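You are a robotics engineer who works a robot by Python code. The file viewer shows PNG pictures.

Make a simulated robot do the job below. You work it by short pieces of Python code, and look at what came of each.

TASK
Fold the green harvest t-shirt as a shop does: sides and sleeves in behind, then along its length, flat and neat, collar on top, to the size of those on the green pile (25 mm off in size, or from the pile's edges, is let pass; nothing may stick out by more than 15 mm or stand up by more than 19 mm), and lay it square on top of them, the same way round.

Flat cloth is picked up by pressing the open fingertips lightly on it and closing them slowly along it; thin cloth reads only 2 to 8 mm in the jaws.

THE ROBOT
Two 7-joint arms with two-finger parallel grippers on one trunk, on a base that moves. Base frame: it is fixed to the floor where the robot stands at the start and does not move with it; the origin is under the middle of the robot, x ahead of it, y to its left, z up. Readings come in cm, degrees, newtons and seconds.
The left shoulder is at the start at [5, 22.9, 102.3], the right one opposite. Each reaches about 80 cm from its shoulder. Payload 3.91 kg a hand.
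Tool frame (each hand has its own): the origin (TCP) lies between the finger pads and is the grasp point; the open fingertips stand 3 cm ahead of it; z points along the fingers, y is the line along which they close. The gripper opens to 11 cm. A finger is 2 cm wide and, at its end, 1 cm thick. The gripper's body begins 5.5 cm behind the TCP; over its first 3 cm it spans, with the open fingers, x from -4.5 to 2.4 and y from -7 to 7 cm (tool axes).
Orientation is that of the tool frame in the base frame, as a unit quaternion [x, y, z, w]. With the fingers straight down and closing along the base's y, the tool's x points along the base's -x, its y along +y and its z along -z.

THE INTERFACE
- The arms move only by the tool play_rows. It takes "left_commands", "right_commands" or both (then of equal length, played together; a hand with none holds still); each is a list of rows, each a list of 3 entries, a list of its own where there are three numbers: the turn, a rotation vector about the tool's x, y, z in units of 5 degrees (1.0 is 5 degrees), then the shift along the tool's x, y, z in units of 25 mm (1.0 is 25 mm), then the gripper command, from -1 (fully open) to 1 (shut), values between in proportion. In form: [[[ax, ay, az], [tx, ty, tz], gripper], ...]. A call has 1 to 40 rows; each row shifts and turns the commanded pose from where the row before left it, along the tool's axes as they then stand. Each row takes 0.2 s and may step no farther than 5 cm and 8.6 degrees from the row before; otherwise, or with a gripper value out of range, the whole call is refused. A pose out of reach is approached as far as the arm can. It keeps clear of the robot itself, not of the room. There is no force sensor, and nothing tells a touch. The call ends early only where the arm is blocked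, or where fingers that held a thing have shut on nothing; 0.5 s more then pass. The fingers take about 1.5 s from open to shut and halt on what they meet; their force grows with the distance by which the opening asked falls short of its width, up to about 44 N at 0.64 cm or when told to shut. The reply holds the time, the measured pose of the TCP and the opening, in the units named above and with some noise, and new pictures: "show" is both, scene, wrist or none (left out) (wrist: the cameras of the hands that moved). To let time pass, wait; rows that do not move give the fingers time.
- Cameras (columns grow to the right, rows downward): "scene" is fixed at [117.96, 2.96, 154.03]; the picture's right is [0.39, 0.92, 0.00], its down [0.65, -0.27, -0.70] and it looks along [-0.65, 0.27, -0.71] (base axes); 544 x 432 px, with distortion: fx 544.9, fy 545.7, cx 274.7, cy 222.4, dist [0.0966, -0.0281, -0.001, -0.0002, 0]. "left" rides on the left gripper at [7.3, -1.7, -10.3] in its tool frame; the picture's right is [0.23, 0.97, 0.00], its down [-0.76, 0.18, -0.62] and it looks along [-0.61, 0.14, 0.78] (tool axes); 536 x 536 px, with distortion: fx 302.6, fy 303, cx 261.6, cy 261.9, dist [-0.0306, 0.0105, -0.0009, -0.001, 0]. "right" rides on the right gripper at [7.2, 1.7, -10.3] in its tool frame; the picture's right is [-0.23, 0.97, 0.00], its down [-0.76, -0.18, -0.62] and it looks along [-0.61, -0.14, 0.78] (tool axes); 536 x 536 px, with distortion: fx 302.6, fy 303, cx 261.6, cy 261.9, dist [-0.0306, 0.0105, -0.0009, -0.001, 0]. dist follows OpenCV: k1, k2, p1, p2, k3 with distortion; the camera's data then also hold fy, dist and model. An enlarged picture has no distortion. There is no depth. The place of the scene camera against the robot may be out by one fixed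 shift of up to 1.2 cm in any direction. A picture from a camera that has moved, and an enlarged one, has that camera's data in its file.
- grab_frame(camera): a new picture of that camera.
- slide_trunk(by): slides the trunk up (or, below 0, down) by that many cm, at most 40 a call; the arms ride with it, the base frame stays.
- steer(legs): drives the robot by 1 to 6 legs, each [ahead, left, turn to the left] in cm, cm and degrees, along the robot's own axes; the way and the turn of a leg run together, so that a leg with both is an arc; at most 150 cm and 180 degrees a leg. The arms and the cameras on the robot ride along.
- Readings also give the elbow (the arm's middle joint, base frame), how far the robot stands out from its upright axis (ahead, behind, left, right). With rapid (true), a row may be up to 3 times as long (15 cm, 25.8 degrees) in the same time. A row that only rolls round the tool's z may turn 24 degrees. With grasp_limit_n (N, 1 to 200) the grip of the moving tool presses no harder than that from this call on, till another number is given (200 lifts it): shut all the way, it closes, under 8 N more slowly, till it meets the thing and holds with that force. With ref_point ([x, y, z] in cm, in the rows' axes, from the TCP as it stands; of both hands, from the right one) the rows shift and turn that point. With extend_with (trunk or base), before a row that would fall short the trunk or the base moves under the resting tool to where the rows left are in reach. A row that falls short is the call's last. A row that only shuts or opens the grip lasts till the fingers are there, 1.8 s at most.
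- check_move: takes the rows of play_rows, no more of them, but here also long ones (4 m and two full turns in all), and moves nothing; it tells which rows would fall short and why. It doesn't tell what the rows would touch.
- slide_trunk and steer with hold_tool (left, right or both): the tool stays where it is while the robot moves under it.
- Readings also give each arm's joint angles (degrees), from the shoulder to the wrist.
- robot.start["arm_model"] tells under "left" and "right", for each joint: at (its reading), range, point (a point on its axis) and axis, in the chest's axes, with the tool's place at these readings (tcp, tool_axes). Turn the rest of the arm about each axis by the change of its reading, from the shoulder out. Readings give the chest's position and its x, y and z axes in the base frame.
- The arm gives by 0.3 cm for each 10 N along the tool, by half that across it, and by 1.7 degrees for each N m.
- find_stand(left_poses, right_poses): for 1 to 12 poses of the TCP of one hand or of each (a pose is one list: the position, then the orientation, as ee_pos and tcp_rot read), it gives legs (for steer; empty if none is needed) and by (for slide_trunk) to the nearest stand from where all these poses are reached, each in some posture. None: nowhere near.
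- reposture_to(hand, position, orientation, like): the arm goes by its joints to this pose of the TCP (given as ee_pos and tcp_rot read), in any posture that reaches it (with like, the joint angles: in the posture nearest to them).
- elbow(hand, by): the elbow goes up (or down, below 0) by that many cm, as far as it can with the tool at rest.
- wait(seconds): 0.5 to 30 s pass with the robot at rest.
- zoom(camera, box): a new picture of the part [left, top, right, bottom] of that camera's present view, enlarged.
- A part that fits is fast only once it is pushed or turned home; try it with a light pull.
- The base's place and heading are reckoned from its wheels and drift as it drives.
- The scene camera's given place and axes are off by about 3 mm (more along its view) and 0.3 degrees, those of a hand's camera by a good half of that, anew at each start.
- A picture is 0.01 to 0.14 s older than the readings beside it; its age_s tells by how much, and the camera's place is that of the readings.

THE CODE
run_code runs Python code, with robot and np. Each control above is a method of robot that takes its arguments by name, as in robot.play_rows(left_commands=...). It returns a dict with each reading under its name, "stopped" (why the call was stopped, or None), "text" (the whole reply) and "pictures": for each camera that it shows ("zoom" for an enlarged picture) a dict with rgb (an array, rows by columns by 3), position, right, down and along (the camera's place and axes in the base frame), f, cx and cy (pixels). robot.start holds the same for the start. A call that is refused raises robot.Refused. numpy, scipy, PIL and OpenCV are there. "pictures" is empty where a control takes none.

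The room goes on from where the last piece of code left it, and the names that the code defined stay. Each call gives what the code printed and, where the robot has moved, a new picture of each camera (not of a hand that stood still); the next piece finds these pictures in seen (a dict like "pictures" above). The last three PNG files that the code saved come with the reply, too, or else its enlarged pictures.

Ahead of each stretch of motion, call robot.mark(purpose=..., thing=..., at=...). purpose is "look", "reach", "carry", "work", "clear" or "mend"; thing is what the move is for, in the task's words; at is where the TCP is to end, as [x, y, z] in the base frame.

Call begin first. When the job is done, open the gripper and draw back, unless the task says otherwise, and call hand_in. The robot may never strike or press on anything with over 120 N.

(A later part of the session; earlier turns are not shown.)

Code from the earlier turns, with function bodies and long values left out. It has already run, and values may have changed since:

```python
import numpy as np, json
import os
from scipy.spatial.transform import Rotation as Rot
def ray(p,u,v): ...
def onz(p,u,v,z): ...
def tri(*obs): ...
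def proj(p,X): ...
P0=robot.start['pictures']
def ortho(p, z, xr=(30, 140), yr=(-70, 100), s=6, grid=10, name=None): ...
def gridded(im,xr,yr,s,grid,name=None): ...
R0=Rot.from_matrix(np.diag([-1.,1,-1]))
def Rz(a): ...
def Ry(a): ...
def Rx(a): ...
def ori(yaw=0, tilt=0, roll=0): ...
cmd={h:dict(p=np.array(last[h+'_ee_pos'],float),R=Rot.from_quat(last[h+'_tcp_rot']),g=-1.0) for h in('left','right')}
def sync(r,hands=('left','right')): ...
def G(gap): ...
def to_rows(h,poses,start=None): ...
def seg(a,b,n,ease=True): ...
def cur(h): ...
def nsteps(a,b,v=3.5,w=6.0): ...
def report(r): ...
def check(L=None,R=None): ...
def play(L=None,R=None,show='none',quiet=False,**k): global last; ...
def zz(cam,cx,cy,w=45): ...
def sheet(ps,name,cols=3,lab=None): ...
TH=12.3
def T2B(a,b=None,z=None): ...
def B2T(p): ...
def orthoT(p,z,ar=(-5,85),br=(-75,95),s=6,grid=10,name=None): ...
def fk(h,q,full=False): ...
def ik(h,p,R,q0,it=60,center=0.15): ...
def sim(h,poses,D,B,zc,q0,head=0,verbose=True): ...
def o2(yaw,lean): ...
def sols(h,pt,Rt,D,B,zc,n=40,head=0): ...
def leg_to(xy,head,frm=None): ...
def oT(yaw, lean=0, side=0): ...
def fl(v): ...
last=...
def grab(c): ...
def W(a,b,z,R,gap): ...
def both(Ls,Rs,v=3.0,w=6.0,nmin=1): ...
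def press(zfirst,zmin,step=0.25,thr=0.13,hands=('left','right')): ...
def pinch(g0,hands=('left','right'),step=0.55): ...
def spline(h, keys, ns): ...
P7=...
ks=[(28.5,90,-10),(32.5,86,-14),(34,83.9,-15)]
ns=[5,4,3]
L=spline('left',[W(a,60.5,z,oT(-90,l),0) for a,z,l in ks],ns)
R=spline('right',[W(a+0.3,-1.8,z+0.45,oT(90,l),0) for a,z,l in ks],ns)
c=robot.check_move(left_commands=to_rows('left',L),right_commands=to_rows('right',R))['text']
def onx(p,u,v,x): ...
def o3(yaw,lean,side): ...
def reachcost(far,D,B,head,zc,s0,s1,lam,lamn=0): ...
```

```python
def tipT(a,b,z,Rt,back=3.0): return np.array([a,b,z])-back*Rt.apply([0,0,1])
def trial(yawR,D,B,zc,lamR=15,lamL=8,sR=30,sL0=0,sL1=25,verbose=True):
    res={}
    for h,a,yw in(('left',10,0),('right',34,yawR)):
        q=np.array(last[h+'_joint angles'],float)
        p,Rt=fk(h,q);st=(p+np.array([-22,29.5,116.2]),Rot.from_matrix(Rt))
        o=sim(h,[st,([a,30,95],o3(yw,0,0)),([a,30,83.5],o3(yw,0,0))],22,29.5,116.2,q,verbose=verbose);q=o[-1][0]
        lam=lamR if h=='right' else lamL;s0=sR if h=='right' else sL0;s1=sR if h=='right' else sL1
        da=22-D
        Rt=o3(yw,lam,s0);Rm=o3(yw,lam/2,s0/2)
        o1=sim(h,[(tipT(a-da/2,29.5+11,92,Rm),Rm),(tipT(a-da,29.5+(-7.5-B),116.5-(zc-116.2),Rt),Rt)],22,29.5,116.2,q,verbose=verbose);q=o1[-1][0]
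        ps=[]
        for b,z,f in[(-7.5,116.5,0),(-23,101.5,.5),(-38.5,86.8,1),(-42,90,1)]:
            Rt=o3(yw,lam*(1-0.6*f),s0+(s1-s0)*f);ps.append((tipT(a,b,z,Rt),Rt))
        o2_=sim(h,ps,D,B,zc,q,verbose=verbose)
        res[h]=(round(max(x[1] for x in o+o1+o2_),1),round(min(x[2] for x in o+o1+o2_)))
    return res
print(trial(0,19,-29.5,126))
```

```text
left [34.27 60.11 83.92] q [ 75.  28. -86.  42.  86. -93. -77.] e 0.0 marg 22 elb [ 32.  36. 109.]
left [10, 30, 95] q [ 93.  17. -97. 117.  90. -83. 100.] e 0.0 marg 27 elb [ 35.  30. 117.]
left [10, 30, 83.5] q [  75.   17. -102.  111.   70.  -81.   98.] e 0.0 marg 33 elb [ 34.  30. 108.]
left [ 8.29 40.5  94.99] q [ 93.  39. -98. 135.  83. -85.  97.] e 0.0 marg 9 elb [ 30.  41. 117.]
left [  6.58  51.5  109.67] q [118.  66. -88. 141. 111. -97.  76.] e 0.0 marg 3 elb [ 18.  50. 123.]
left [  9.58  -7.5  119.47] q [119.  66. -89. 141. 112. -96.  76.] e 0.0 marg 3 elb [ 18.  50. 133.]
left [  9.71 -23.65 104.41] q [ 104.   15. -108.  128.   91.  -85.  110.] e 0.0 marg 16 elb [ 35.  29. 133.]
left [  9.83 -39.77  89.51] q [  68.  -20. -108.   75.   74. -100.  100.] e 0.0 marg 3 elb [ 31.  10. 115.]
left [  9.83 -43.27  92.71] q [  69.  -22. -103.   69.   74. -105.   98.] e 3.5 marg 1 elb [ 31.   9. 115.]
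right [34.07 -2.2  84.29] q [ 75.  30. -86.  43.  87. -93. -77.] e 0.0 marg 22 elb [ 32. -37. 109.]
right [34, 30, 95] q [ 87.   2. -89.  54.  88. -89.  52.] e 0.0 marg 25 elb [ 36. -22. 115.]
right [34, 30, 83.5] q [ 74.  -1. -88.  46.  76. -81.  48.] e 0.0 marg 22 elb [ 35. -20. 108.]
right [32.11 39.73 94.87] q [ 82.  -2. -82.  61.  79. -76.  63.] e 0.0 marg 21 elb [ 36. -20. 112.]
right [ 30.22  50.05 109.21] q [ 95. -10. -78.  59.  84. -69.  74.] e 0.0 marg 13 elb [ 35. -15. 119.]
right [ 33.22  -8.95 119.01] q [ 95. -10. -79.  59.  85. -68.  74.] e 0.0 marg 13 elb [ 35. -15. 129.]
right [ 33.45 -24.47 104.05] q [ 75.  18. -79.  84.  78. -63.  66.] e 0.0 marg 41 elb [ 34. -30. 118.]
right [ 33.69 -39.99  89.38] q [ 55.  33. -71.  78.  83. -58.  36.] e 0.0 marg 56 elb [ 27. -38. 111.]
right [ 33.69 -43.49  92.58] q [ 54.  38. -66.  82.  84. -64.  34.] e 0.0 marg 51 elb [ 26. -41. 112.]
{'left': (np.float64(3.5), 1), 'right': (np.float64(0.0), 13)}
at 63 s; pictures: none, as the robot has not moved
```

```python
def trial(D,B,zc,lamR,lamL,sR0,sR1,sL0,sL1,verbose=False):
    res={}
    for h,a,yw,q in(('left',10,0,[75,17,-102,111,70,-81,98]),('right',34,180,[74,-1,-88,46,76,-81,-132])):
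        lam=lamR if h=='right' else lamL;s0=sR0 if h=='right' else sL0;s1=sR1 if h=='right' else sL1
        ps=[]
        for b,z,f in[(-7.5,116.5,0),(-23,101.5,.5),(-38.5,86.8,1)]:
            Rt=o3(yw,lam*(1-0.8*f),s0+(s1-s0)*f);ps.append((tipT(a,b,z,Rt),Rt))
        o=sim(h,ps,D,B,zc,q,verbose=verbose)
        res[h]=(float(round(max(x[1] for x in o),1)),[int(x[2]) for x in o])
    return res
for args in[(22,-32,126,15,5,35,30,0,22),(22,-33,126,20,5,38,30,0,22),(21,-32,126,18,0,38,30,0,22),(21,-33,124,20,0,40,30,0,25),(21,-33,128,20,0,40,30,0,25)]:
    print(args,trial(*args))
trial(21,-33,126,20,0,40,30,0,25,True)
```

```text
(22, -32, 126, 15, 5, 35, 30, 0, 22) {'left': (0.0, [11, 18, 9]), 'right': (0.0, [6, 34, 21])}
(22, -33, 126, 20, 5, 38, 30, 0, 22) {'left': (0.0, [11, 17, 11]), 'right': (0.0, [8, 34, 23])}
(21, -32, 126, 18, 0, 38, 30, 0, 22) {'left': (0.0, [12, 19, 9]), 'right': (0.0, [11, 36, 24])}
(21, -33, 124, 20, 0, 40, 30, 0, 25) {'left': (0.0, [11, 18, 9]), 'right': (0.0, [10, 35, 27])}
(21, -33, 128, 20, 0, 40, 30, 0, 25) {'left': (0.0, [11, 19, 9]), 'right': (0.0, [11, 35, 23])}
left [ 10.   -7.5 119.5] q [ 114.   69.  -89.  131.  113. -102.   65.] e 0.0 marg 13 elb [ 17.  51. 131.]
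left [ 10.   -23.65 104.43] q [ 101.   25. -107.  125.   93.  -87.   99.] e 0.0 marg 19 elb [ 34.  34. 131.]
left [ 10.   -39.77  89.52] q [  72.  -14. -109.   79.   78.  -97.   98.] e 0.0 marg 9 elb [ 33.  14. 116.]
right [ 32.97  -9.31 118.66] q [  91.  -12.  -77.   57.   77.  -57. -103.] e 0.0 marg 11 elb [ 35. -15. 127.]
right [ 33.38 -24.68 103.9 ] q [  74.   13.  -79.   77.   79.  -57. -116.] e 0.0 marg 36 elb [ 35. -28. 118.]
right [ 33.79 -40.    89.39] q [  58.   25.  -73.   68.   86.  -60. -146.] e 0.0 marg 26 elb [ 30. -34. 111.]
at 63 s; pictures: none, as the robot has not moved
```

```python
robot.mark(purpose="clear",thing="green harvest t-shirt, far fold",at=fl(T2B(37,60.5,88)))
ks=[(35.6,84.4,-14,3.4),(36.3,84.7,-12,3.8),(37.3,87.5,-6,4.5)];ns=[3,2,3]
L=spline('left',[W(a,60.5,z,oT(-90,l),g) for a,z,l,g in ks],ns)
R=spline('right',[W(a+0.3,-1.8,z+0.45,oT(90,l),g) for a,z,l,g in ks],ns)
c=robot.check_move(left_commands=to_rows('left',L),right_commands=to_rows('right',R))['text'];print(c)
if 'every row' in c:
    r=play(L,R,quiet=True)
    robot.mark(purpose="reach",thing="green harvest t-shirt, both edges at mid-length",at=fl(T2B(10,30,97)))
    L=spline('left',[W(34.5,57.5,93,oT(-78),5.5),W(20,42,97,oT(-35),7),W(10,30,97,oT(0),7.5)],[3,8,7])
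    R=spline('right',[W(37,1.5,93.5,oT(102),5.5),W(35.5,18,97.5,oT(145),7),W(34.3,30,97.5,oT(180),7.5)],[3,8,7])
    c=robot.check_move(left_commands=to_rows('left',L),right_commands=to_rows('right',R))['text'];print(c)
    if 'every row' in c:
        r=play(L,R,show='both');P9=r['pictures']
        orthoT(P9['left'],82,ar=(-2,45),br=(0,62),s=14,grid=5,name='o1.png')
        orthoT(P9['right'],82,ar=(-2,45),br=(0,62),s=14,grid=5,name='o2.png')
        orthoT(P9['scene'],82,ar=(-5,55),br=(-15,80),s=11,grid=5,name='o3.png')
```

```text
every row is in reach
every row is in reach
t 69.8 stopped None
left [61.63, 29.48, 97.02] err [-0.15  0.04  0.02] 0.3 gap 7.59 q [79.7, 16.5, -81.0, 117.3, 83.9, -99.9, 98.9] elb [58.01, 58.89, 111.09]
right [85.39, 34.62, 97.4] err [-0.13  0.   -0.1 ] 0.7 gap 7.33 q [86.7, 1.6, -82.8, 53.1, 83.0, -94.3, -128.8] elb [70.4, 8.8, 114.68]
base [30.77, 22.2, 12.9] chest [30.55, 22.19, 116.21] out [66.0, 30.0, 36.0, 30.0]
at 70 s; pictures: scene, right, left, o1.png, o2.png, o3.png
```

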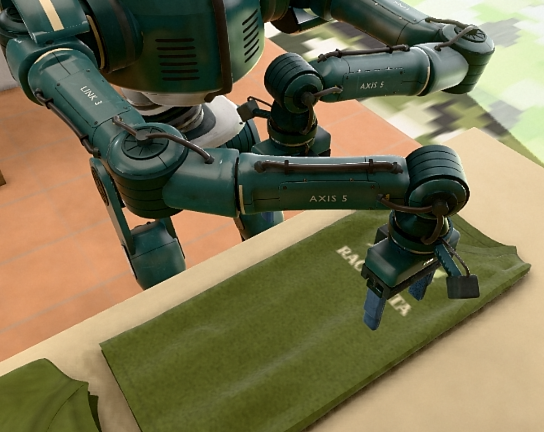

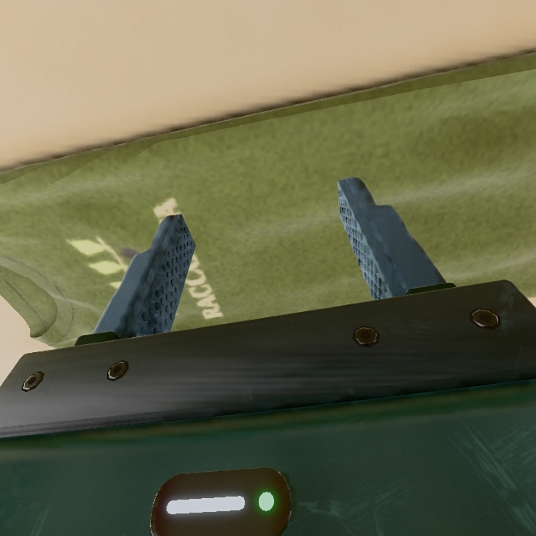

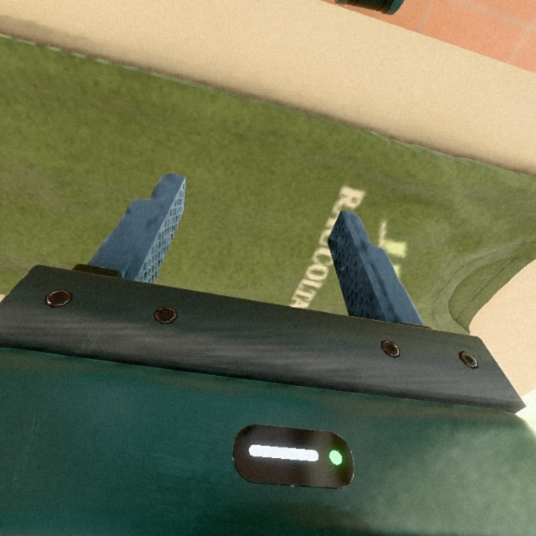

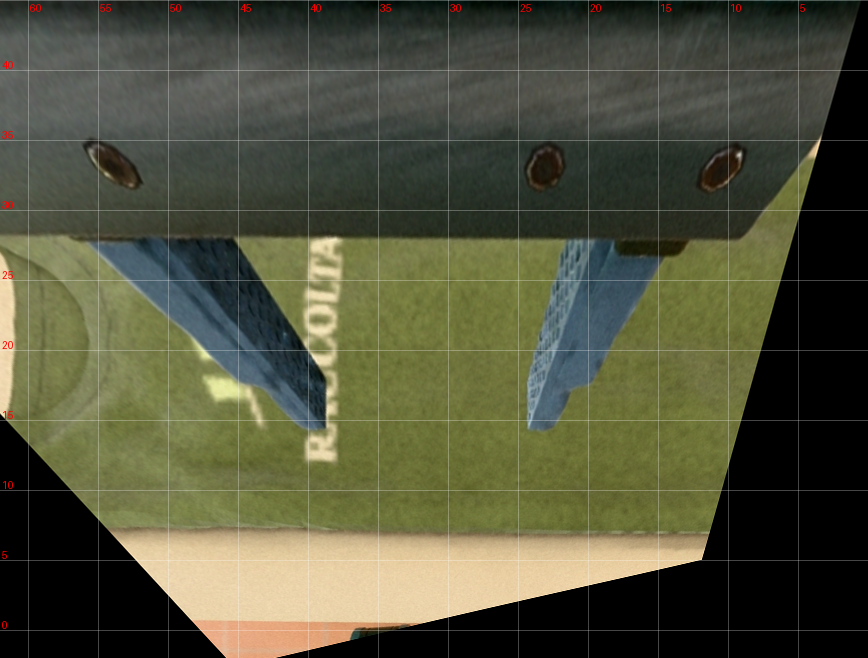

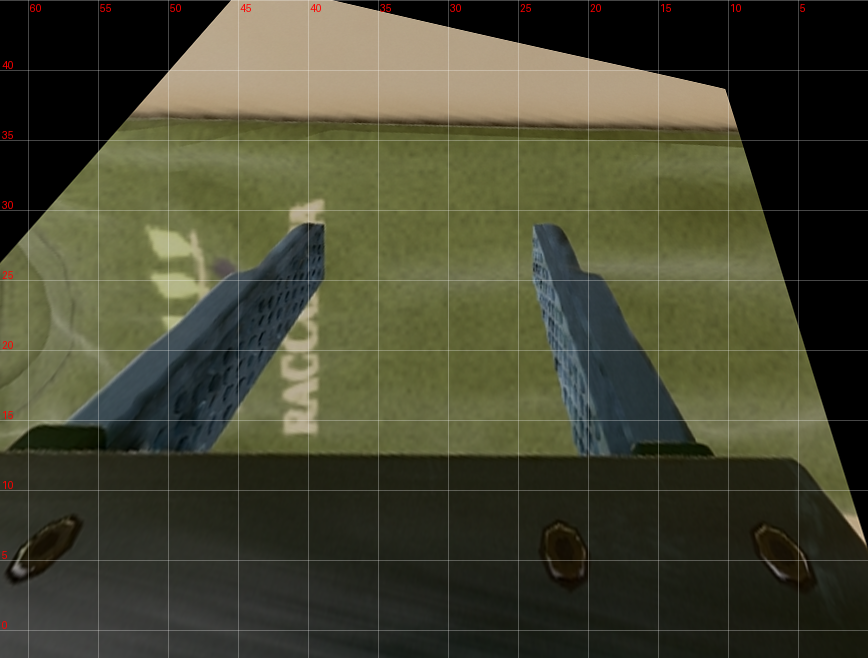

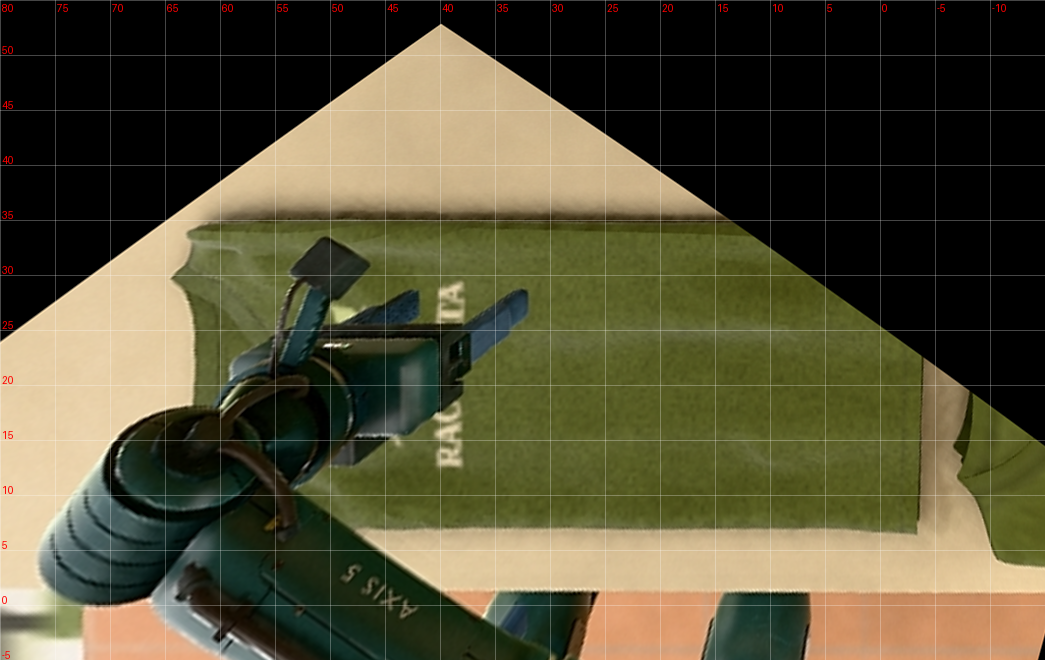

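```python
robot.mark(purpose="reach",thing="green harvest t-shirt, both edges at mid-length",at=fl(T2B(9.6,28.95,83.3)))
L=spline('left',[W(9.6,28.95,85.3,oT(0),7.5),W(9.6,28.95,83.7,oT(0),7.5)],[6,3])
R=spline('right',[W(33.8,29.75,85.7,oT(180),7.5),W(33.8,29.75,84.1,oT(180),7.5)],[6,3])
r=play(L,R)
if max(r[h+'_ee_pos'][2]-cmd[h]['p'][2] for h in cmd)<0.13: r=press({'left':83.35,'right':83.75},82.4,thr=0.16)
z1=robot.zoom(camera='right',box=[100,60,420,330])['pictures']['zoom']
z2=robot.zoom(camera='left',box=[100,60,420,330])['pictures']['zoom']
```

```text
t 72.2 stopped None
left [61.49, 28.41, 83.73] err [-0.12  0.08  0.03] 0.3 gap 7.54 q [67.3, 15.6, -93.9, 110.7, 66.1, -88.6, 95.5] elb [56.29, 57.98, 104.31]
right [84.88, 34.2, 84.07] err [-0.21 -0.07 -0.03] 0.3 gap 7.33 q [75.3, 0.8, -89.4, 49.5, 78.4, -81.0, -130.2] elb [69.39, 9.0, 108.19]
base [30.77, 22.2, 12.9] chest [30.53, 22.18, 116.09] out [65.0, 30.0, 35.0, 30.0]
{'left': 83.35, 'right': 83.75} {'left': 0.23, 'right': 0.06}
{'left': 83.35, 'right': 83.5} {'left': 0.2, 'right': 0.26}
at 73 s; pictures: scene, right, left, 079_zoom.png, 080_zoom.png
```

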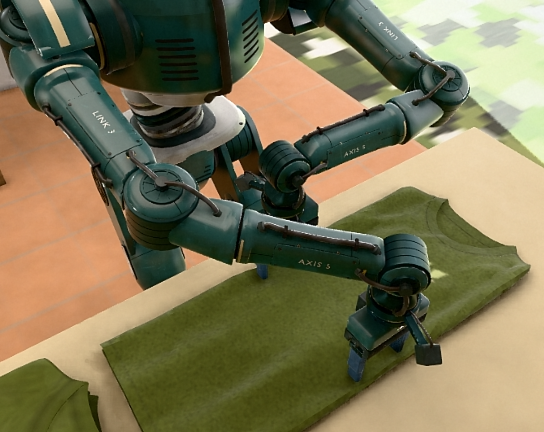

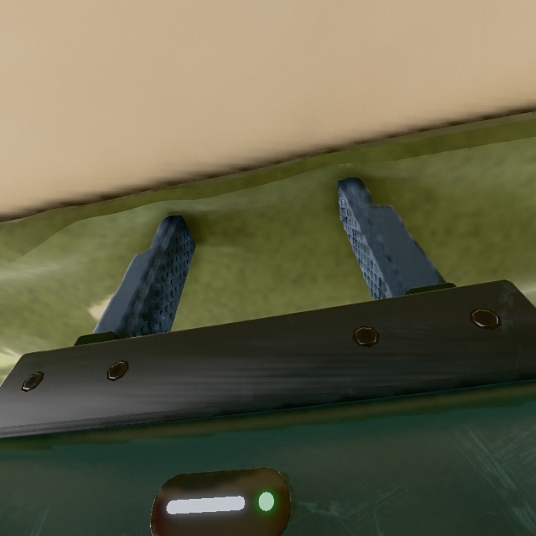

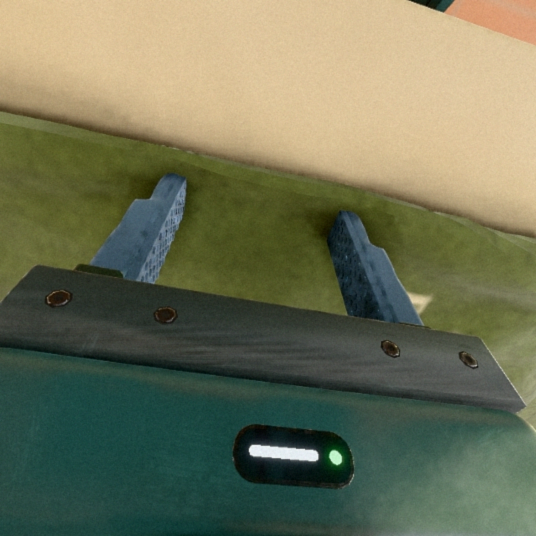

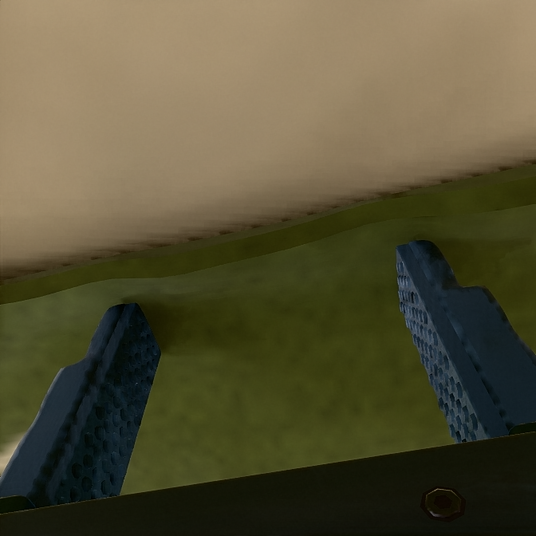

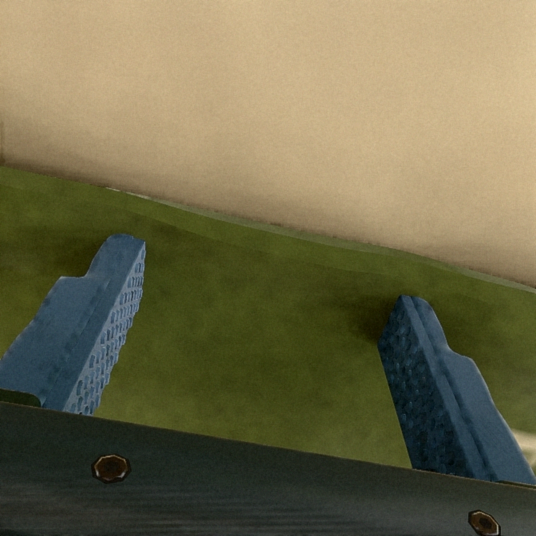

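```python
robot.mark(purpose="work",thing="green harvest t-shirt, pinch the cross fold line",at=fl(cmd['left']['p']))
gs=list(np.arange(7.1,1.3,-0.42))+[0.0]
T={h:[(cmd[h]['p']+np.array([0,0,0.003*(i+1)]),cmd[h]['R'],G(g)) for i,g in enumerate(gs+[0,0])] for h in cmd}
r=play(T['left'],T['right'])
z1=robot.zoom(camera='right',box=[140,70,380,310])['pictures']['zoom']
z2=robot.zoom(camera='left',box=[140,70,380,310])['pictures']['zoom']
```

```text
t 84.3 stopped None
left [61.43, 28.34, 83.54] err [-0.18  0.01  0.14] 0.4 gap 0.86 q [67.4, 15.4, -94.6, 110.3, 66.0, -87.8, 95.4] elb [56.3, 57.89, 104.5]
right [84.96, 34.11, 83.78] err [-0.13 -0.16  0.23] 0.5 gap 0.86 q [74.8, 0.3, -89.3, 48.3, 77.9, -80.8, -130.8] elb [69.2, 9.32, 108.1]
base [30.77, 22.2, 12.9] chest [30.46, 22.17, 116.3] out [66.0, 30.0, 34.0, 30.0]
at 84 s; pictures: scene, right, left, 083_zoom.png, 084_zoom.png
```

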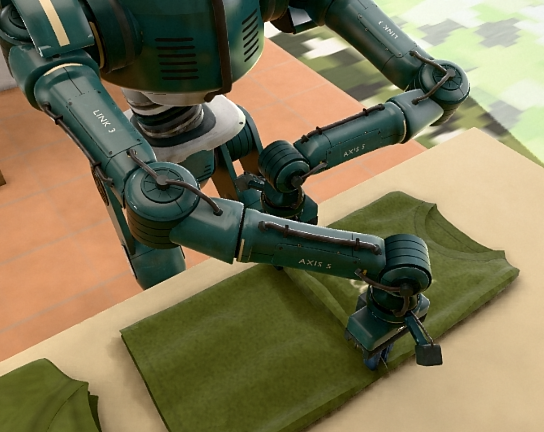

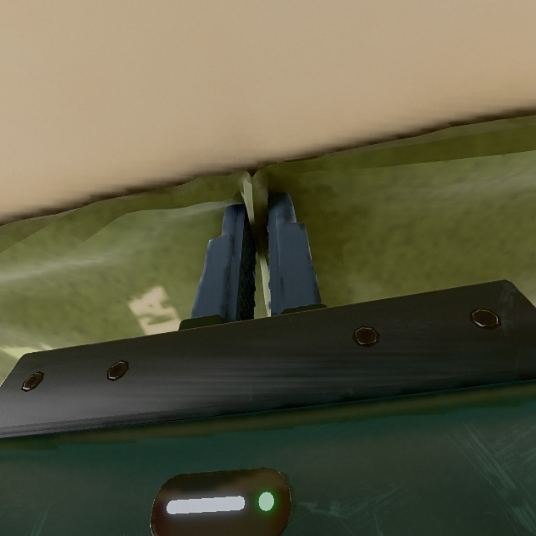

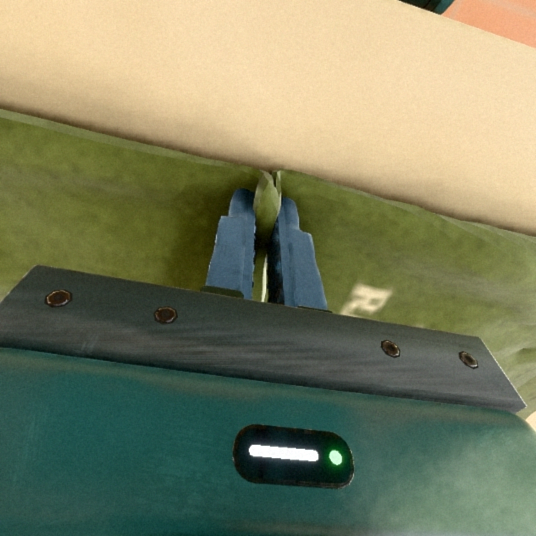

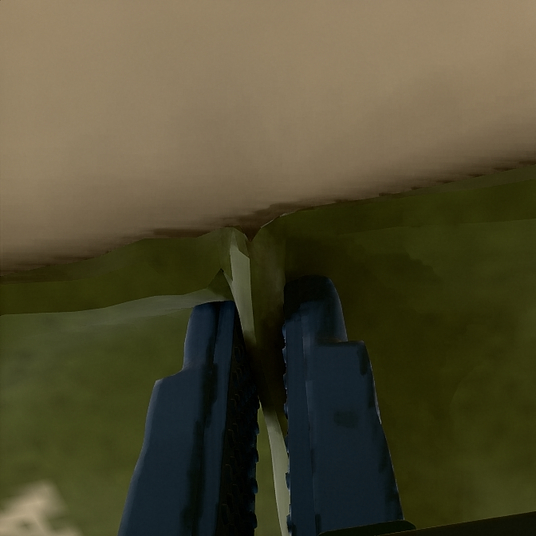

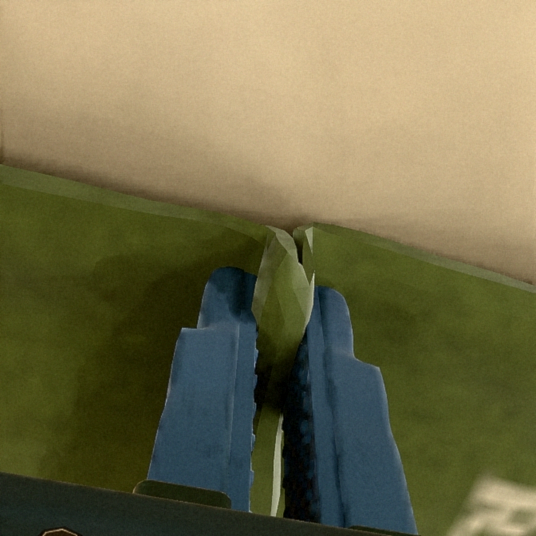

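```python
def WR(a,b,z,R,gap,back=1.5): return (T2B(a,b,z)-back*R.apply([0,0,1]),R,G(gap))
robot.mark(purpose="work",thing="green harvest t-shirt, fold along its length",at=fl(T2B(8.5,54,119.5)))
last=robot.slide_trunk(by=10)
for h in cmd: cmd[h]['p']=cmd[h]['p']+np.array([0,0,10.0])
report(last)
L=spline('left',[WR(9.2,39,103,oT(0,0,0),0),WR(8.6,50.5,114.5,oT(0,0,0),0),WR(8.5,53.5,118,oT(0,0,0),0)],[8,8,5])
R=spline('right',[WR(33.6,39.4,103.2,oT(180,7,15),0),WR(33.1,50.3,114.7,oT(180,16,32),0),WR(33.0,53.1,118.1,oT(180,18,36),0)],[8,8,5])
c=robot.check_move(left_commands=to_rows('left',L),right_commands=to_rows('right',R))['text'];print(c)
```

```text
t 86.2 stopped None
left [61.49, 28.42, 93.28] err [-0.12  0.09 -0.12] 0.4 gap 0.83 q [67.3, 15.4, -94.9, 110.1, 65.8, -87.7, 95.4] elb [56.3, 57.9, 114.39]
right [84.92, 34.19, 93.3] err [-0.17 -0.08 -0.25] 0.5 gap 0.78 q [74.8, 0.2, -90.3, 48.1, 78.7, -80.1, -130.9] elb [69.2, 9.3, 118.1]
base [30.77, 22.2, 12.9] chest [30.56, 22.18, 126.24] out [66.0, 30.0, 34.0, 30.0]
every row is in reach
at 86 s; pictures: scene, right, left
```

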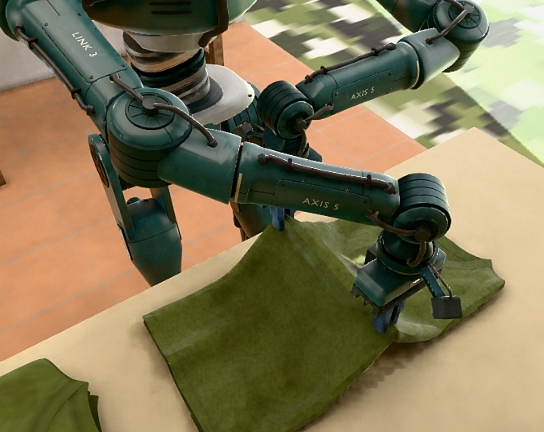

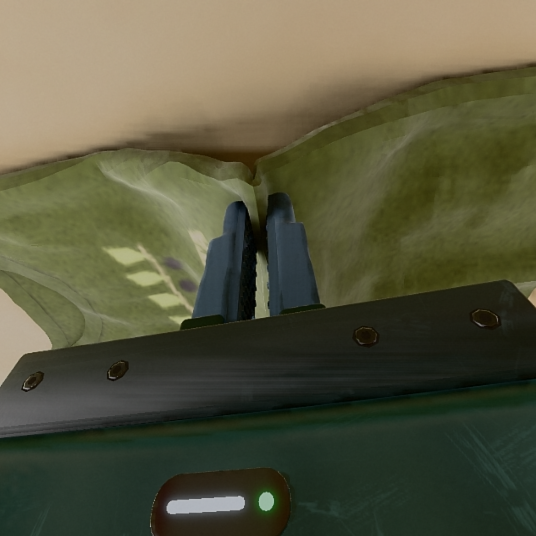

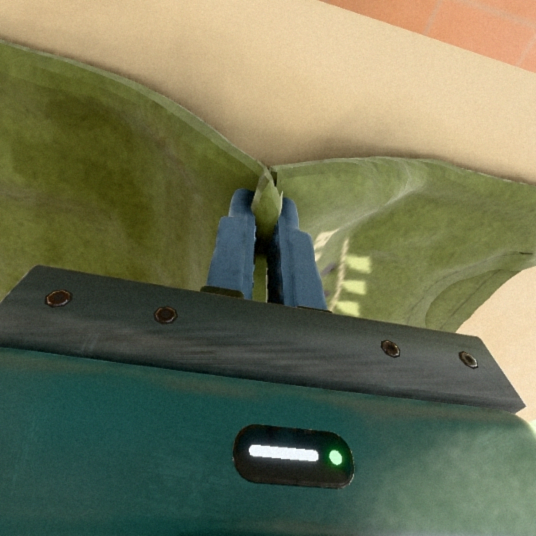

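```python
r=play(L,R,show='both');P10=r['pictures']
z1=robot.zoom(camera='right',box=[40,0,380,340])['pictures']['zoom']
z2=robot.zoom(camera='left',box=[120,20,420,320])['pictures']['zoom']
z3=robot.zoom(camera='scene',box=[300,20,544,360])['pictures']['zoom']
```

```text
t 91.3 stopped None
left [55.28, 52.1, 119.47] err [-0.03  0.02 -0.03] 0.5 gap 0.83 q [92.7, 63.4, -64.4, 132.0, 110.3, -109.9, 71.6] elb [39.49, 75.3, 127.8]
right [78.84, 56.01, 119.01] err [-0.22  0.02 -0.24] 0.5 gap 0.75 q [90.0, -13.6, -72.3, 53.0, 76.0, -65.0, -108.3] elb [67.41, 16.4, 126.8]
base [30.77, 22.2, 12.9] chest [30.54, 22.19, 126.17] out [60.0, 30.0, 56.0, 30.0]
at 92 s; pictures: scene, right, left, 090_zoom.png, 091_zoom.png, 092_zoom.png
```

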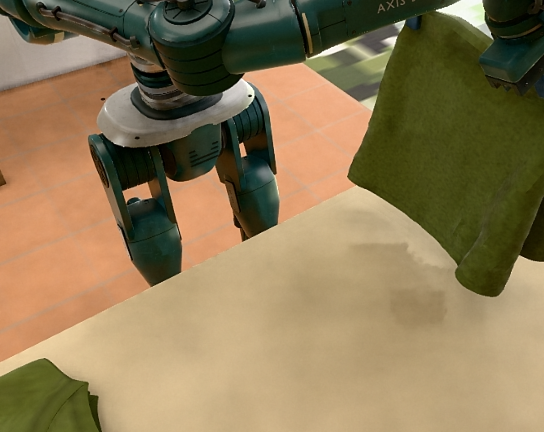

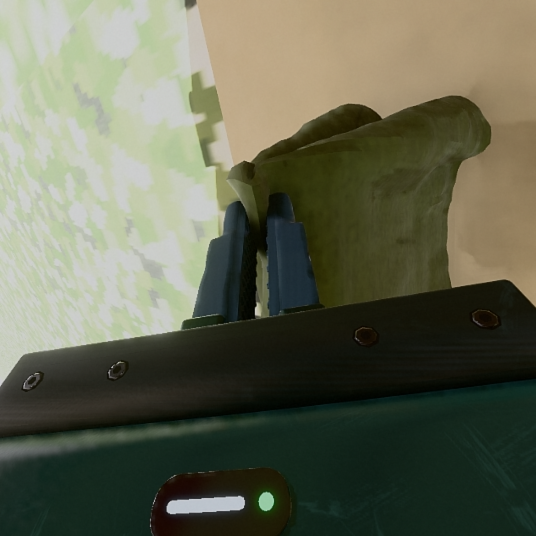

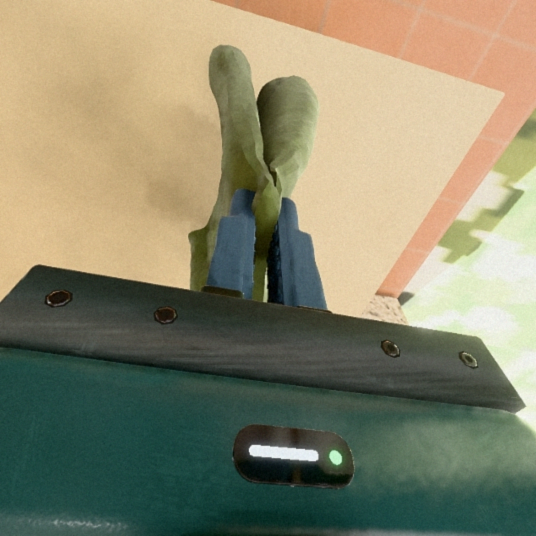

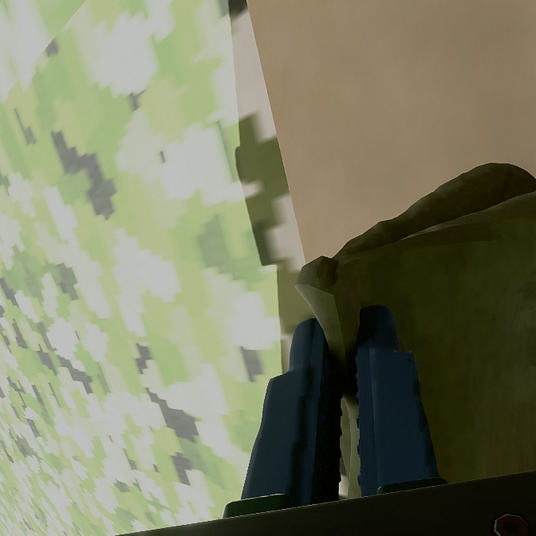

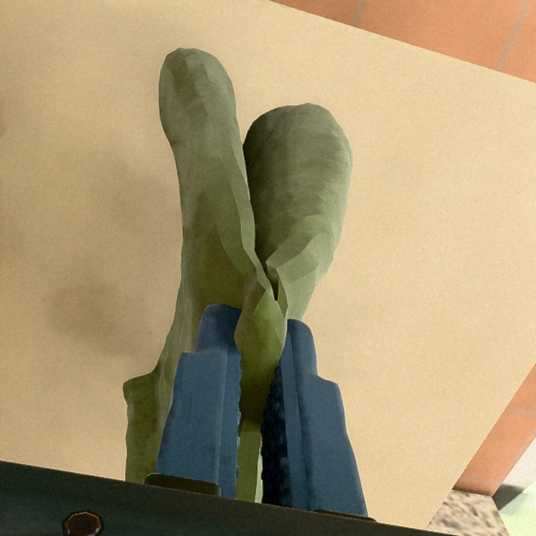

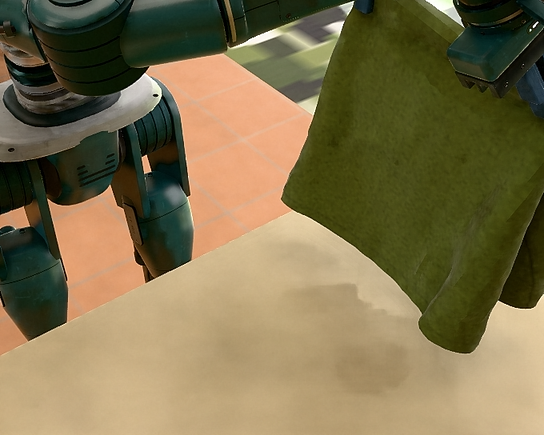

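```python
off=Rz(TH).apply([0.9,0.2,0])
Ps=dict(P10['scene']);Ps['position']=Ps['position']+off
for nm,o in [('hem near',[(Ps,349,177),(P10['left'],213,55)]),('flute',[(Ps,457,272),(P10['left'],190,236)]),('flute2',[(Ps,457,272),(P10['right'],488,145)]),('hem far',[(Ps,497,295),(P10['right'],462,98)])]:
    X,e=tri(*o);print(nm,B2T(X),e)
for u,v in[(349,177),(380,197),(415,222),(445,250),(457,268),(458,280),(480,294),(500,292)]:
    print((u,v),B2T(onz(Ps,u,v,87.5)))
print('collar half far',[B2T(onz(Ps,535,261,z)) for z in(86,88)])
```

```text
hem near [ 5.23 47.42 88.72] [np.float64(0.09), np.float64(0.09)]
flute [31.34 46.83 87.75] [np.float64(0.29), np.float64(0.29)]
flute2 [31.63 47.05 87.88] [np.float64(0.1), np.float64(0.1)]
hem far [37.02 49.77 86.12] [np.float64(0.3), np.float64(0.3)]
(349, 177) [ 4.27 48.51 87.5 ]
(380, 197) [11.68 49.45 87.5 ]
(415, 222) [19.78 49.98 87.5 ]
(445, 250) [27.12 49.29 87.5 ]
(457, 268) [30.81 47.96 87.5 ]
(458, 280) [32.54 46.23 87.5 ]
(480, 294) [36.21 46.84 87.5 ]
(500, 292) [37.63 49.57 87.5 ]
collar half far [array([36.16, 60.47, 86.  ]), array([36.87, 58.47, 88.  ])]
at 92 s; pictures: none, as the robot has not moved
```

```python
robot.mark(purpose="carry",thing="green harvest t-shirt, to the green pile",at=fl(T2B(8,36,119.5)))
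L=seg(cur('left'),WR(7.7,36,118,oT(0,7,0),0),14)
R=seg(cur('right'),WR(33.0,36.3,118.2,oT(180,-3,12),0),14)
c=robot.check_move(left_commands=to_rows('left',L),right_commands=to_rows('right',R))['text'];print(c)
if 'every row' in c:
    r=play(L,R,show='both');P11=r['pictures']
    z1=robot.zoom(camera='right',box=[140,20,480,340])['pictures']['zoom']
    z2=robot.zoom(camera='left',box=[120,0,420,300])['pictures']['zoom']
    z3=robot.zoom(camera='scene',box=[220,20,544,380])['pictures']['zoom']
```

```text
every row is in reach
t 95.4 stopped None
left [58.07, 34.8, 119.5] err [-0.01  0.02  0.01] 0.5 gap 0.83 q [105.6, 27.8, -77.9, 127.8, 106.4, -97.9, 101.4] elb [54.09, 64.01, 134.31]
right [82.92, 40.21, 119.53] err [-0.13  0.   -0.14] 0.3 gap 0.75 q [95.6, -5.3, -71.4, 43.6, 91.0, -99.4, -129.5] elb [69.1, 12.3, 129.89]
base [30.77, 22.2, 12.9] chest [30.55, 22.18, 126.24] out [66.0, 30.0, 42.0, 30.0]
at 96 s; pictures: scene, right, left, 096_zoom.png, 097_zoom.png, 098_zoom.png
```

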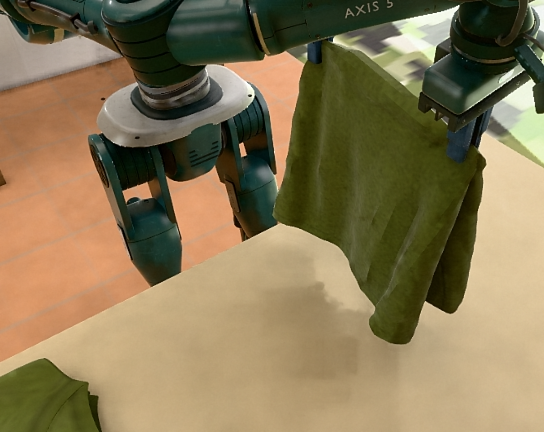

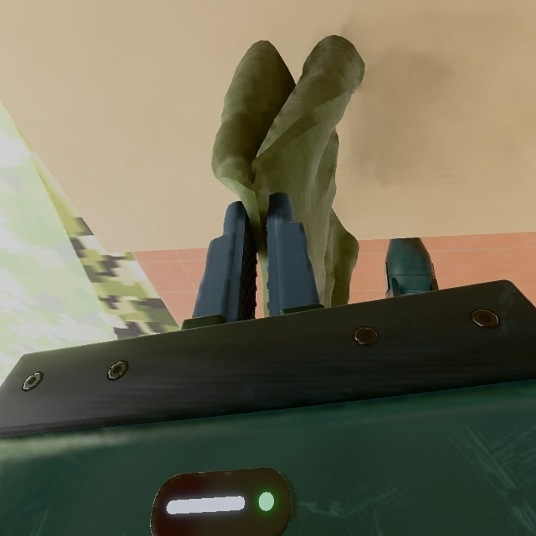

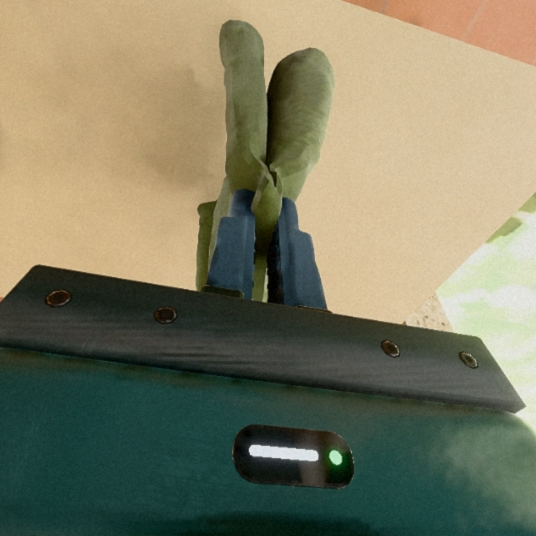

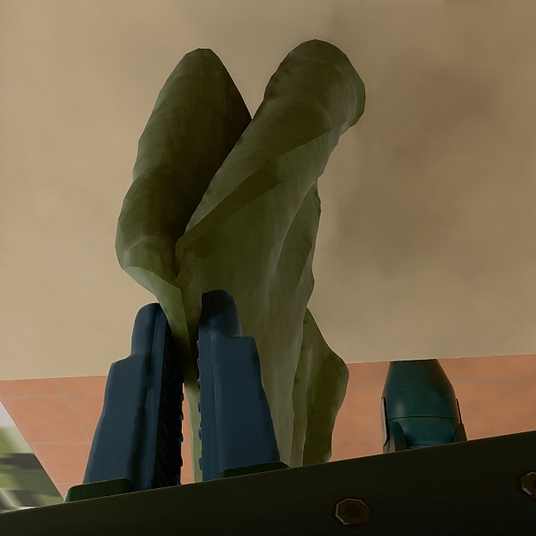

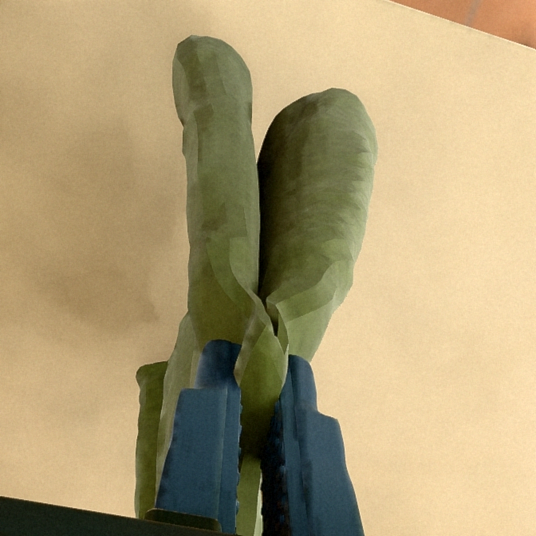

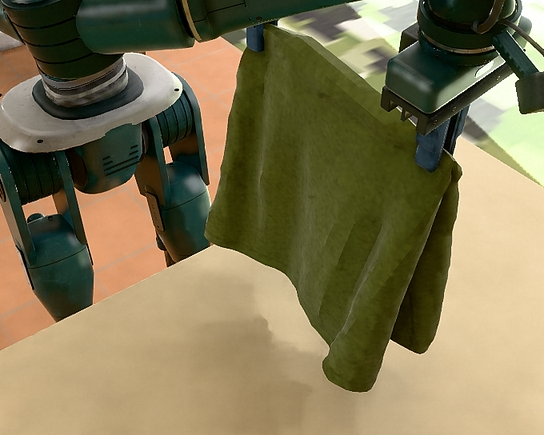

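```python
Ps=dict(P11['scene']);Ps['position']=Ps['position']+off
Zs=dict(z3);Zs['position']=Zs['position']+off
for nm,o in [('hem near',[(Zs,205,236),(z2,175,75)]),('flute',[(Zs,323,366),(z2,138,370)]),('flute2',[(Zs,323,366),(z1,364,105)]),('hem far',[(Zs,371,388),(z1,322,42)]),('collar half far',[(Zs,427,351),(z1,200,49)])]:
    X,e=tri(*o);print(nm,B2T(X),e)
def sceneT(p,z,ar,br,name,s=20):
    q=dict(p);orthoT(q,z,ar=ar,br=br,s=s,grid=5,name=name)
sceneT(Zs,87.5,(0,42),(22,52),'o1.png')
orthoT(z2,88,ar=(0,42),br=(22,52),s=20,grid=5,name='o2.png')
orthoT(z1,87.5,ar=(0,42),br=(22,52),s=20,grid=5,name='o3.png')
```

```text
hem near [ 6.11 30.09 89.2 ] [np.float64(0.13), np.float64(0.13)]
flute [30.39 29.64 87.07] [np.float64(0.45), np.float64(0.45)]
flute2 [31.37 29.27 88.55] [np.float64(0.16), np.float64(0.16)]
hem far [35.96 32.18 87.62] [np.float64(0.29), np.float64(0.29)]
collar half far [37.14 40.13 89.54] [np.float64(0.06), np.float64(0.06)]
at 96 s; pictures: o1.png, o2.png, o3.png
```

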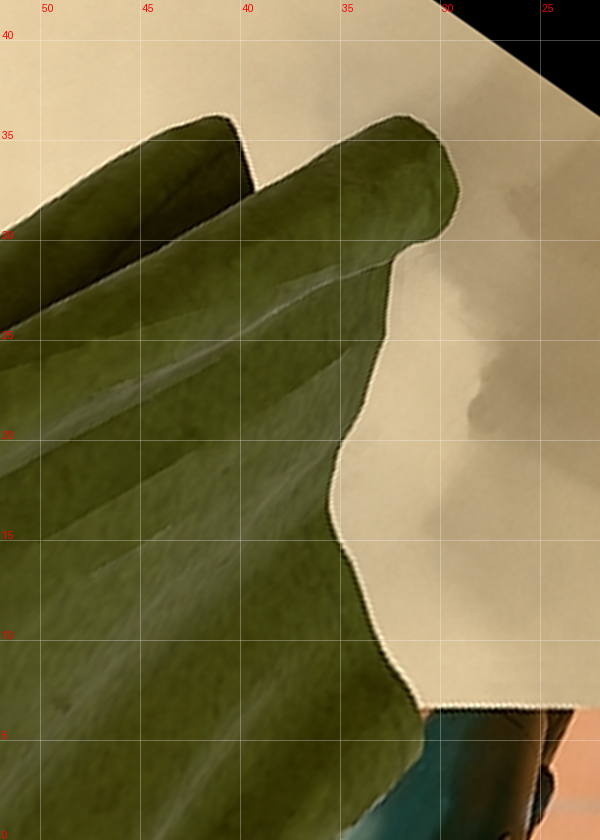

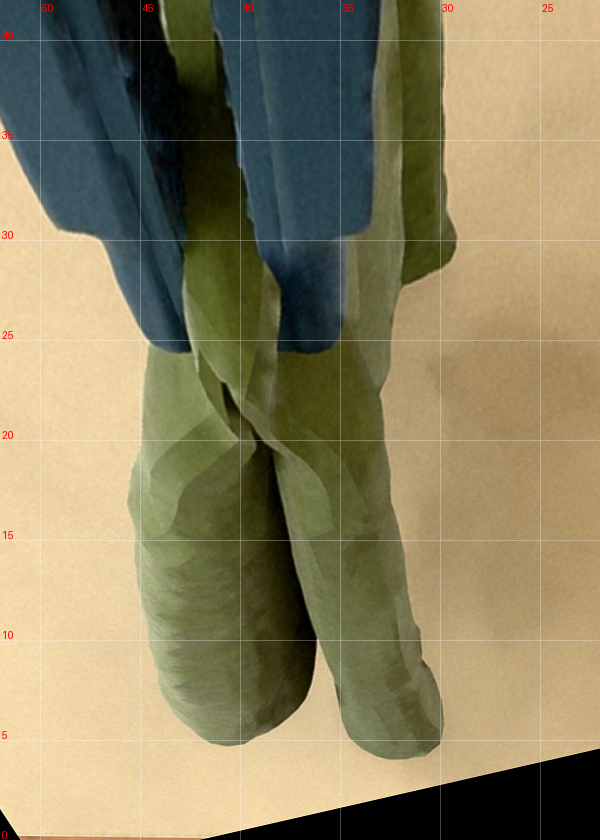

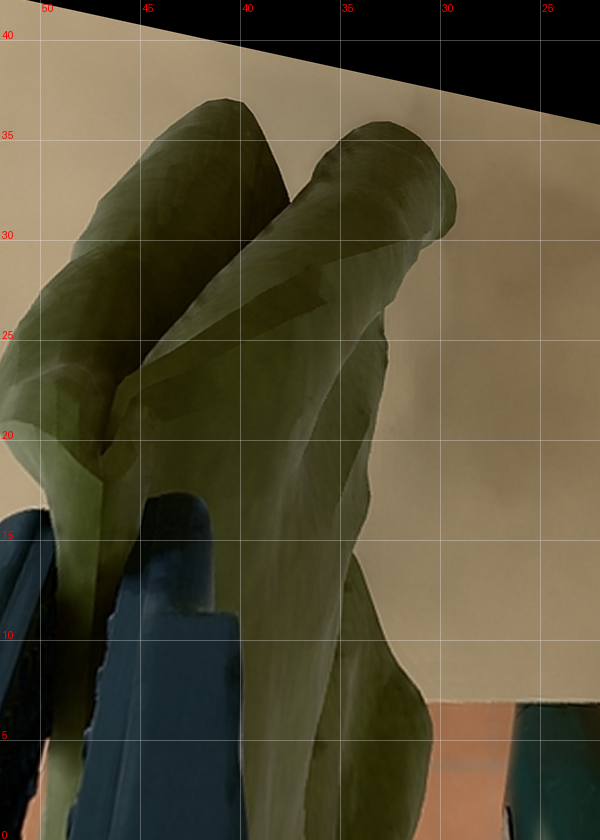

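```python
import time,shutil,sys,scipy
print(os.cpu_count(), scipy.__version__, sys.version)
for m in('numba','torch','jax','matplotlib'):
    try: __import__(m);print(m,'ok')
    except Exception as e: print(m,'no')
```

```text
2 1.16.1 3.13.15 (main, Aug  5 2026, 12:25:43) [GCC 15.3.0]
numba no
torch no
jax no
matplotlib no
at 96 s; pictures: none, as the robot has not moved
```

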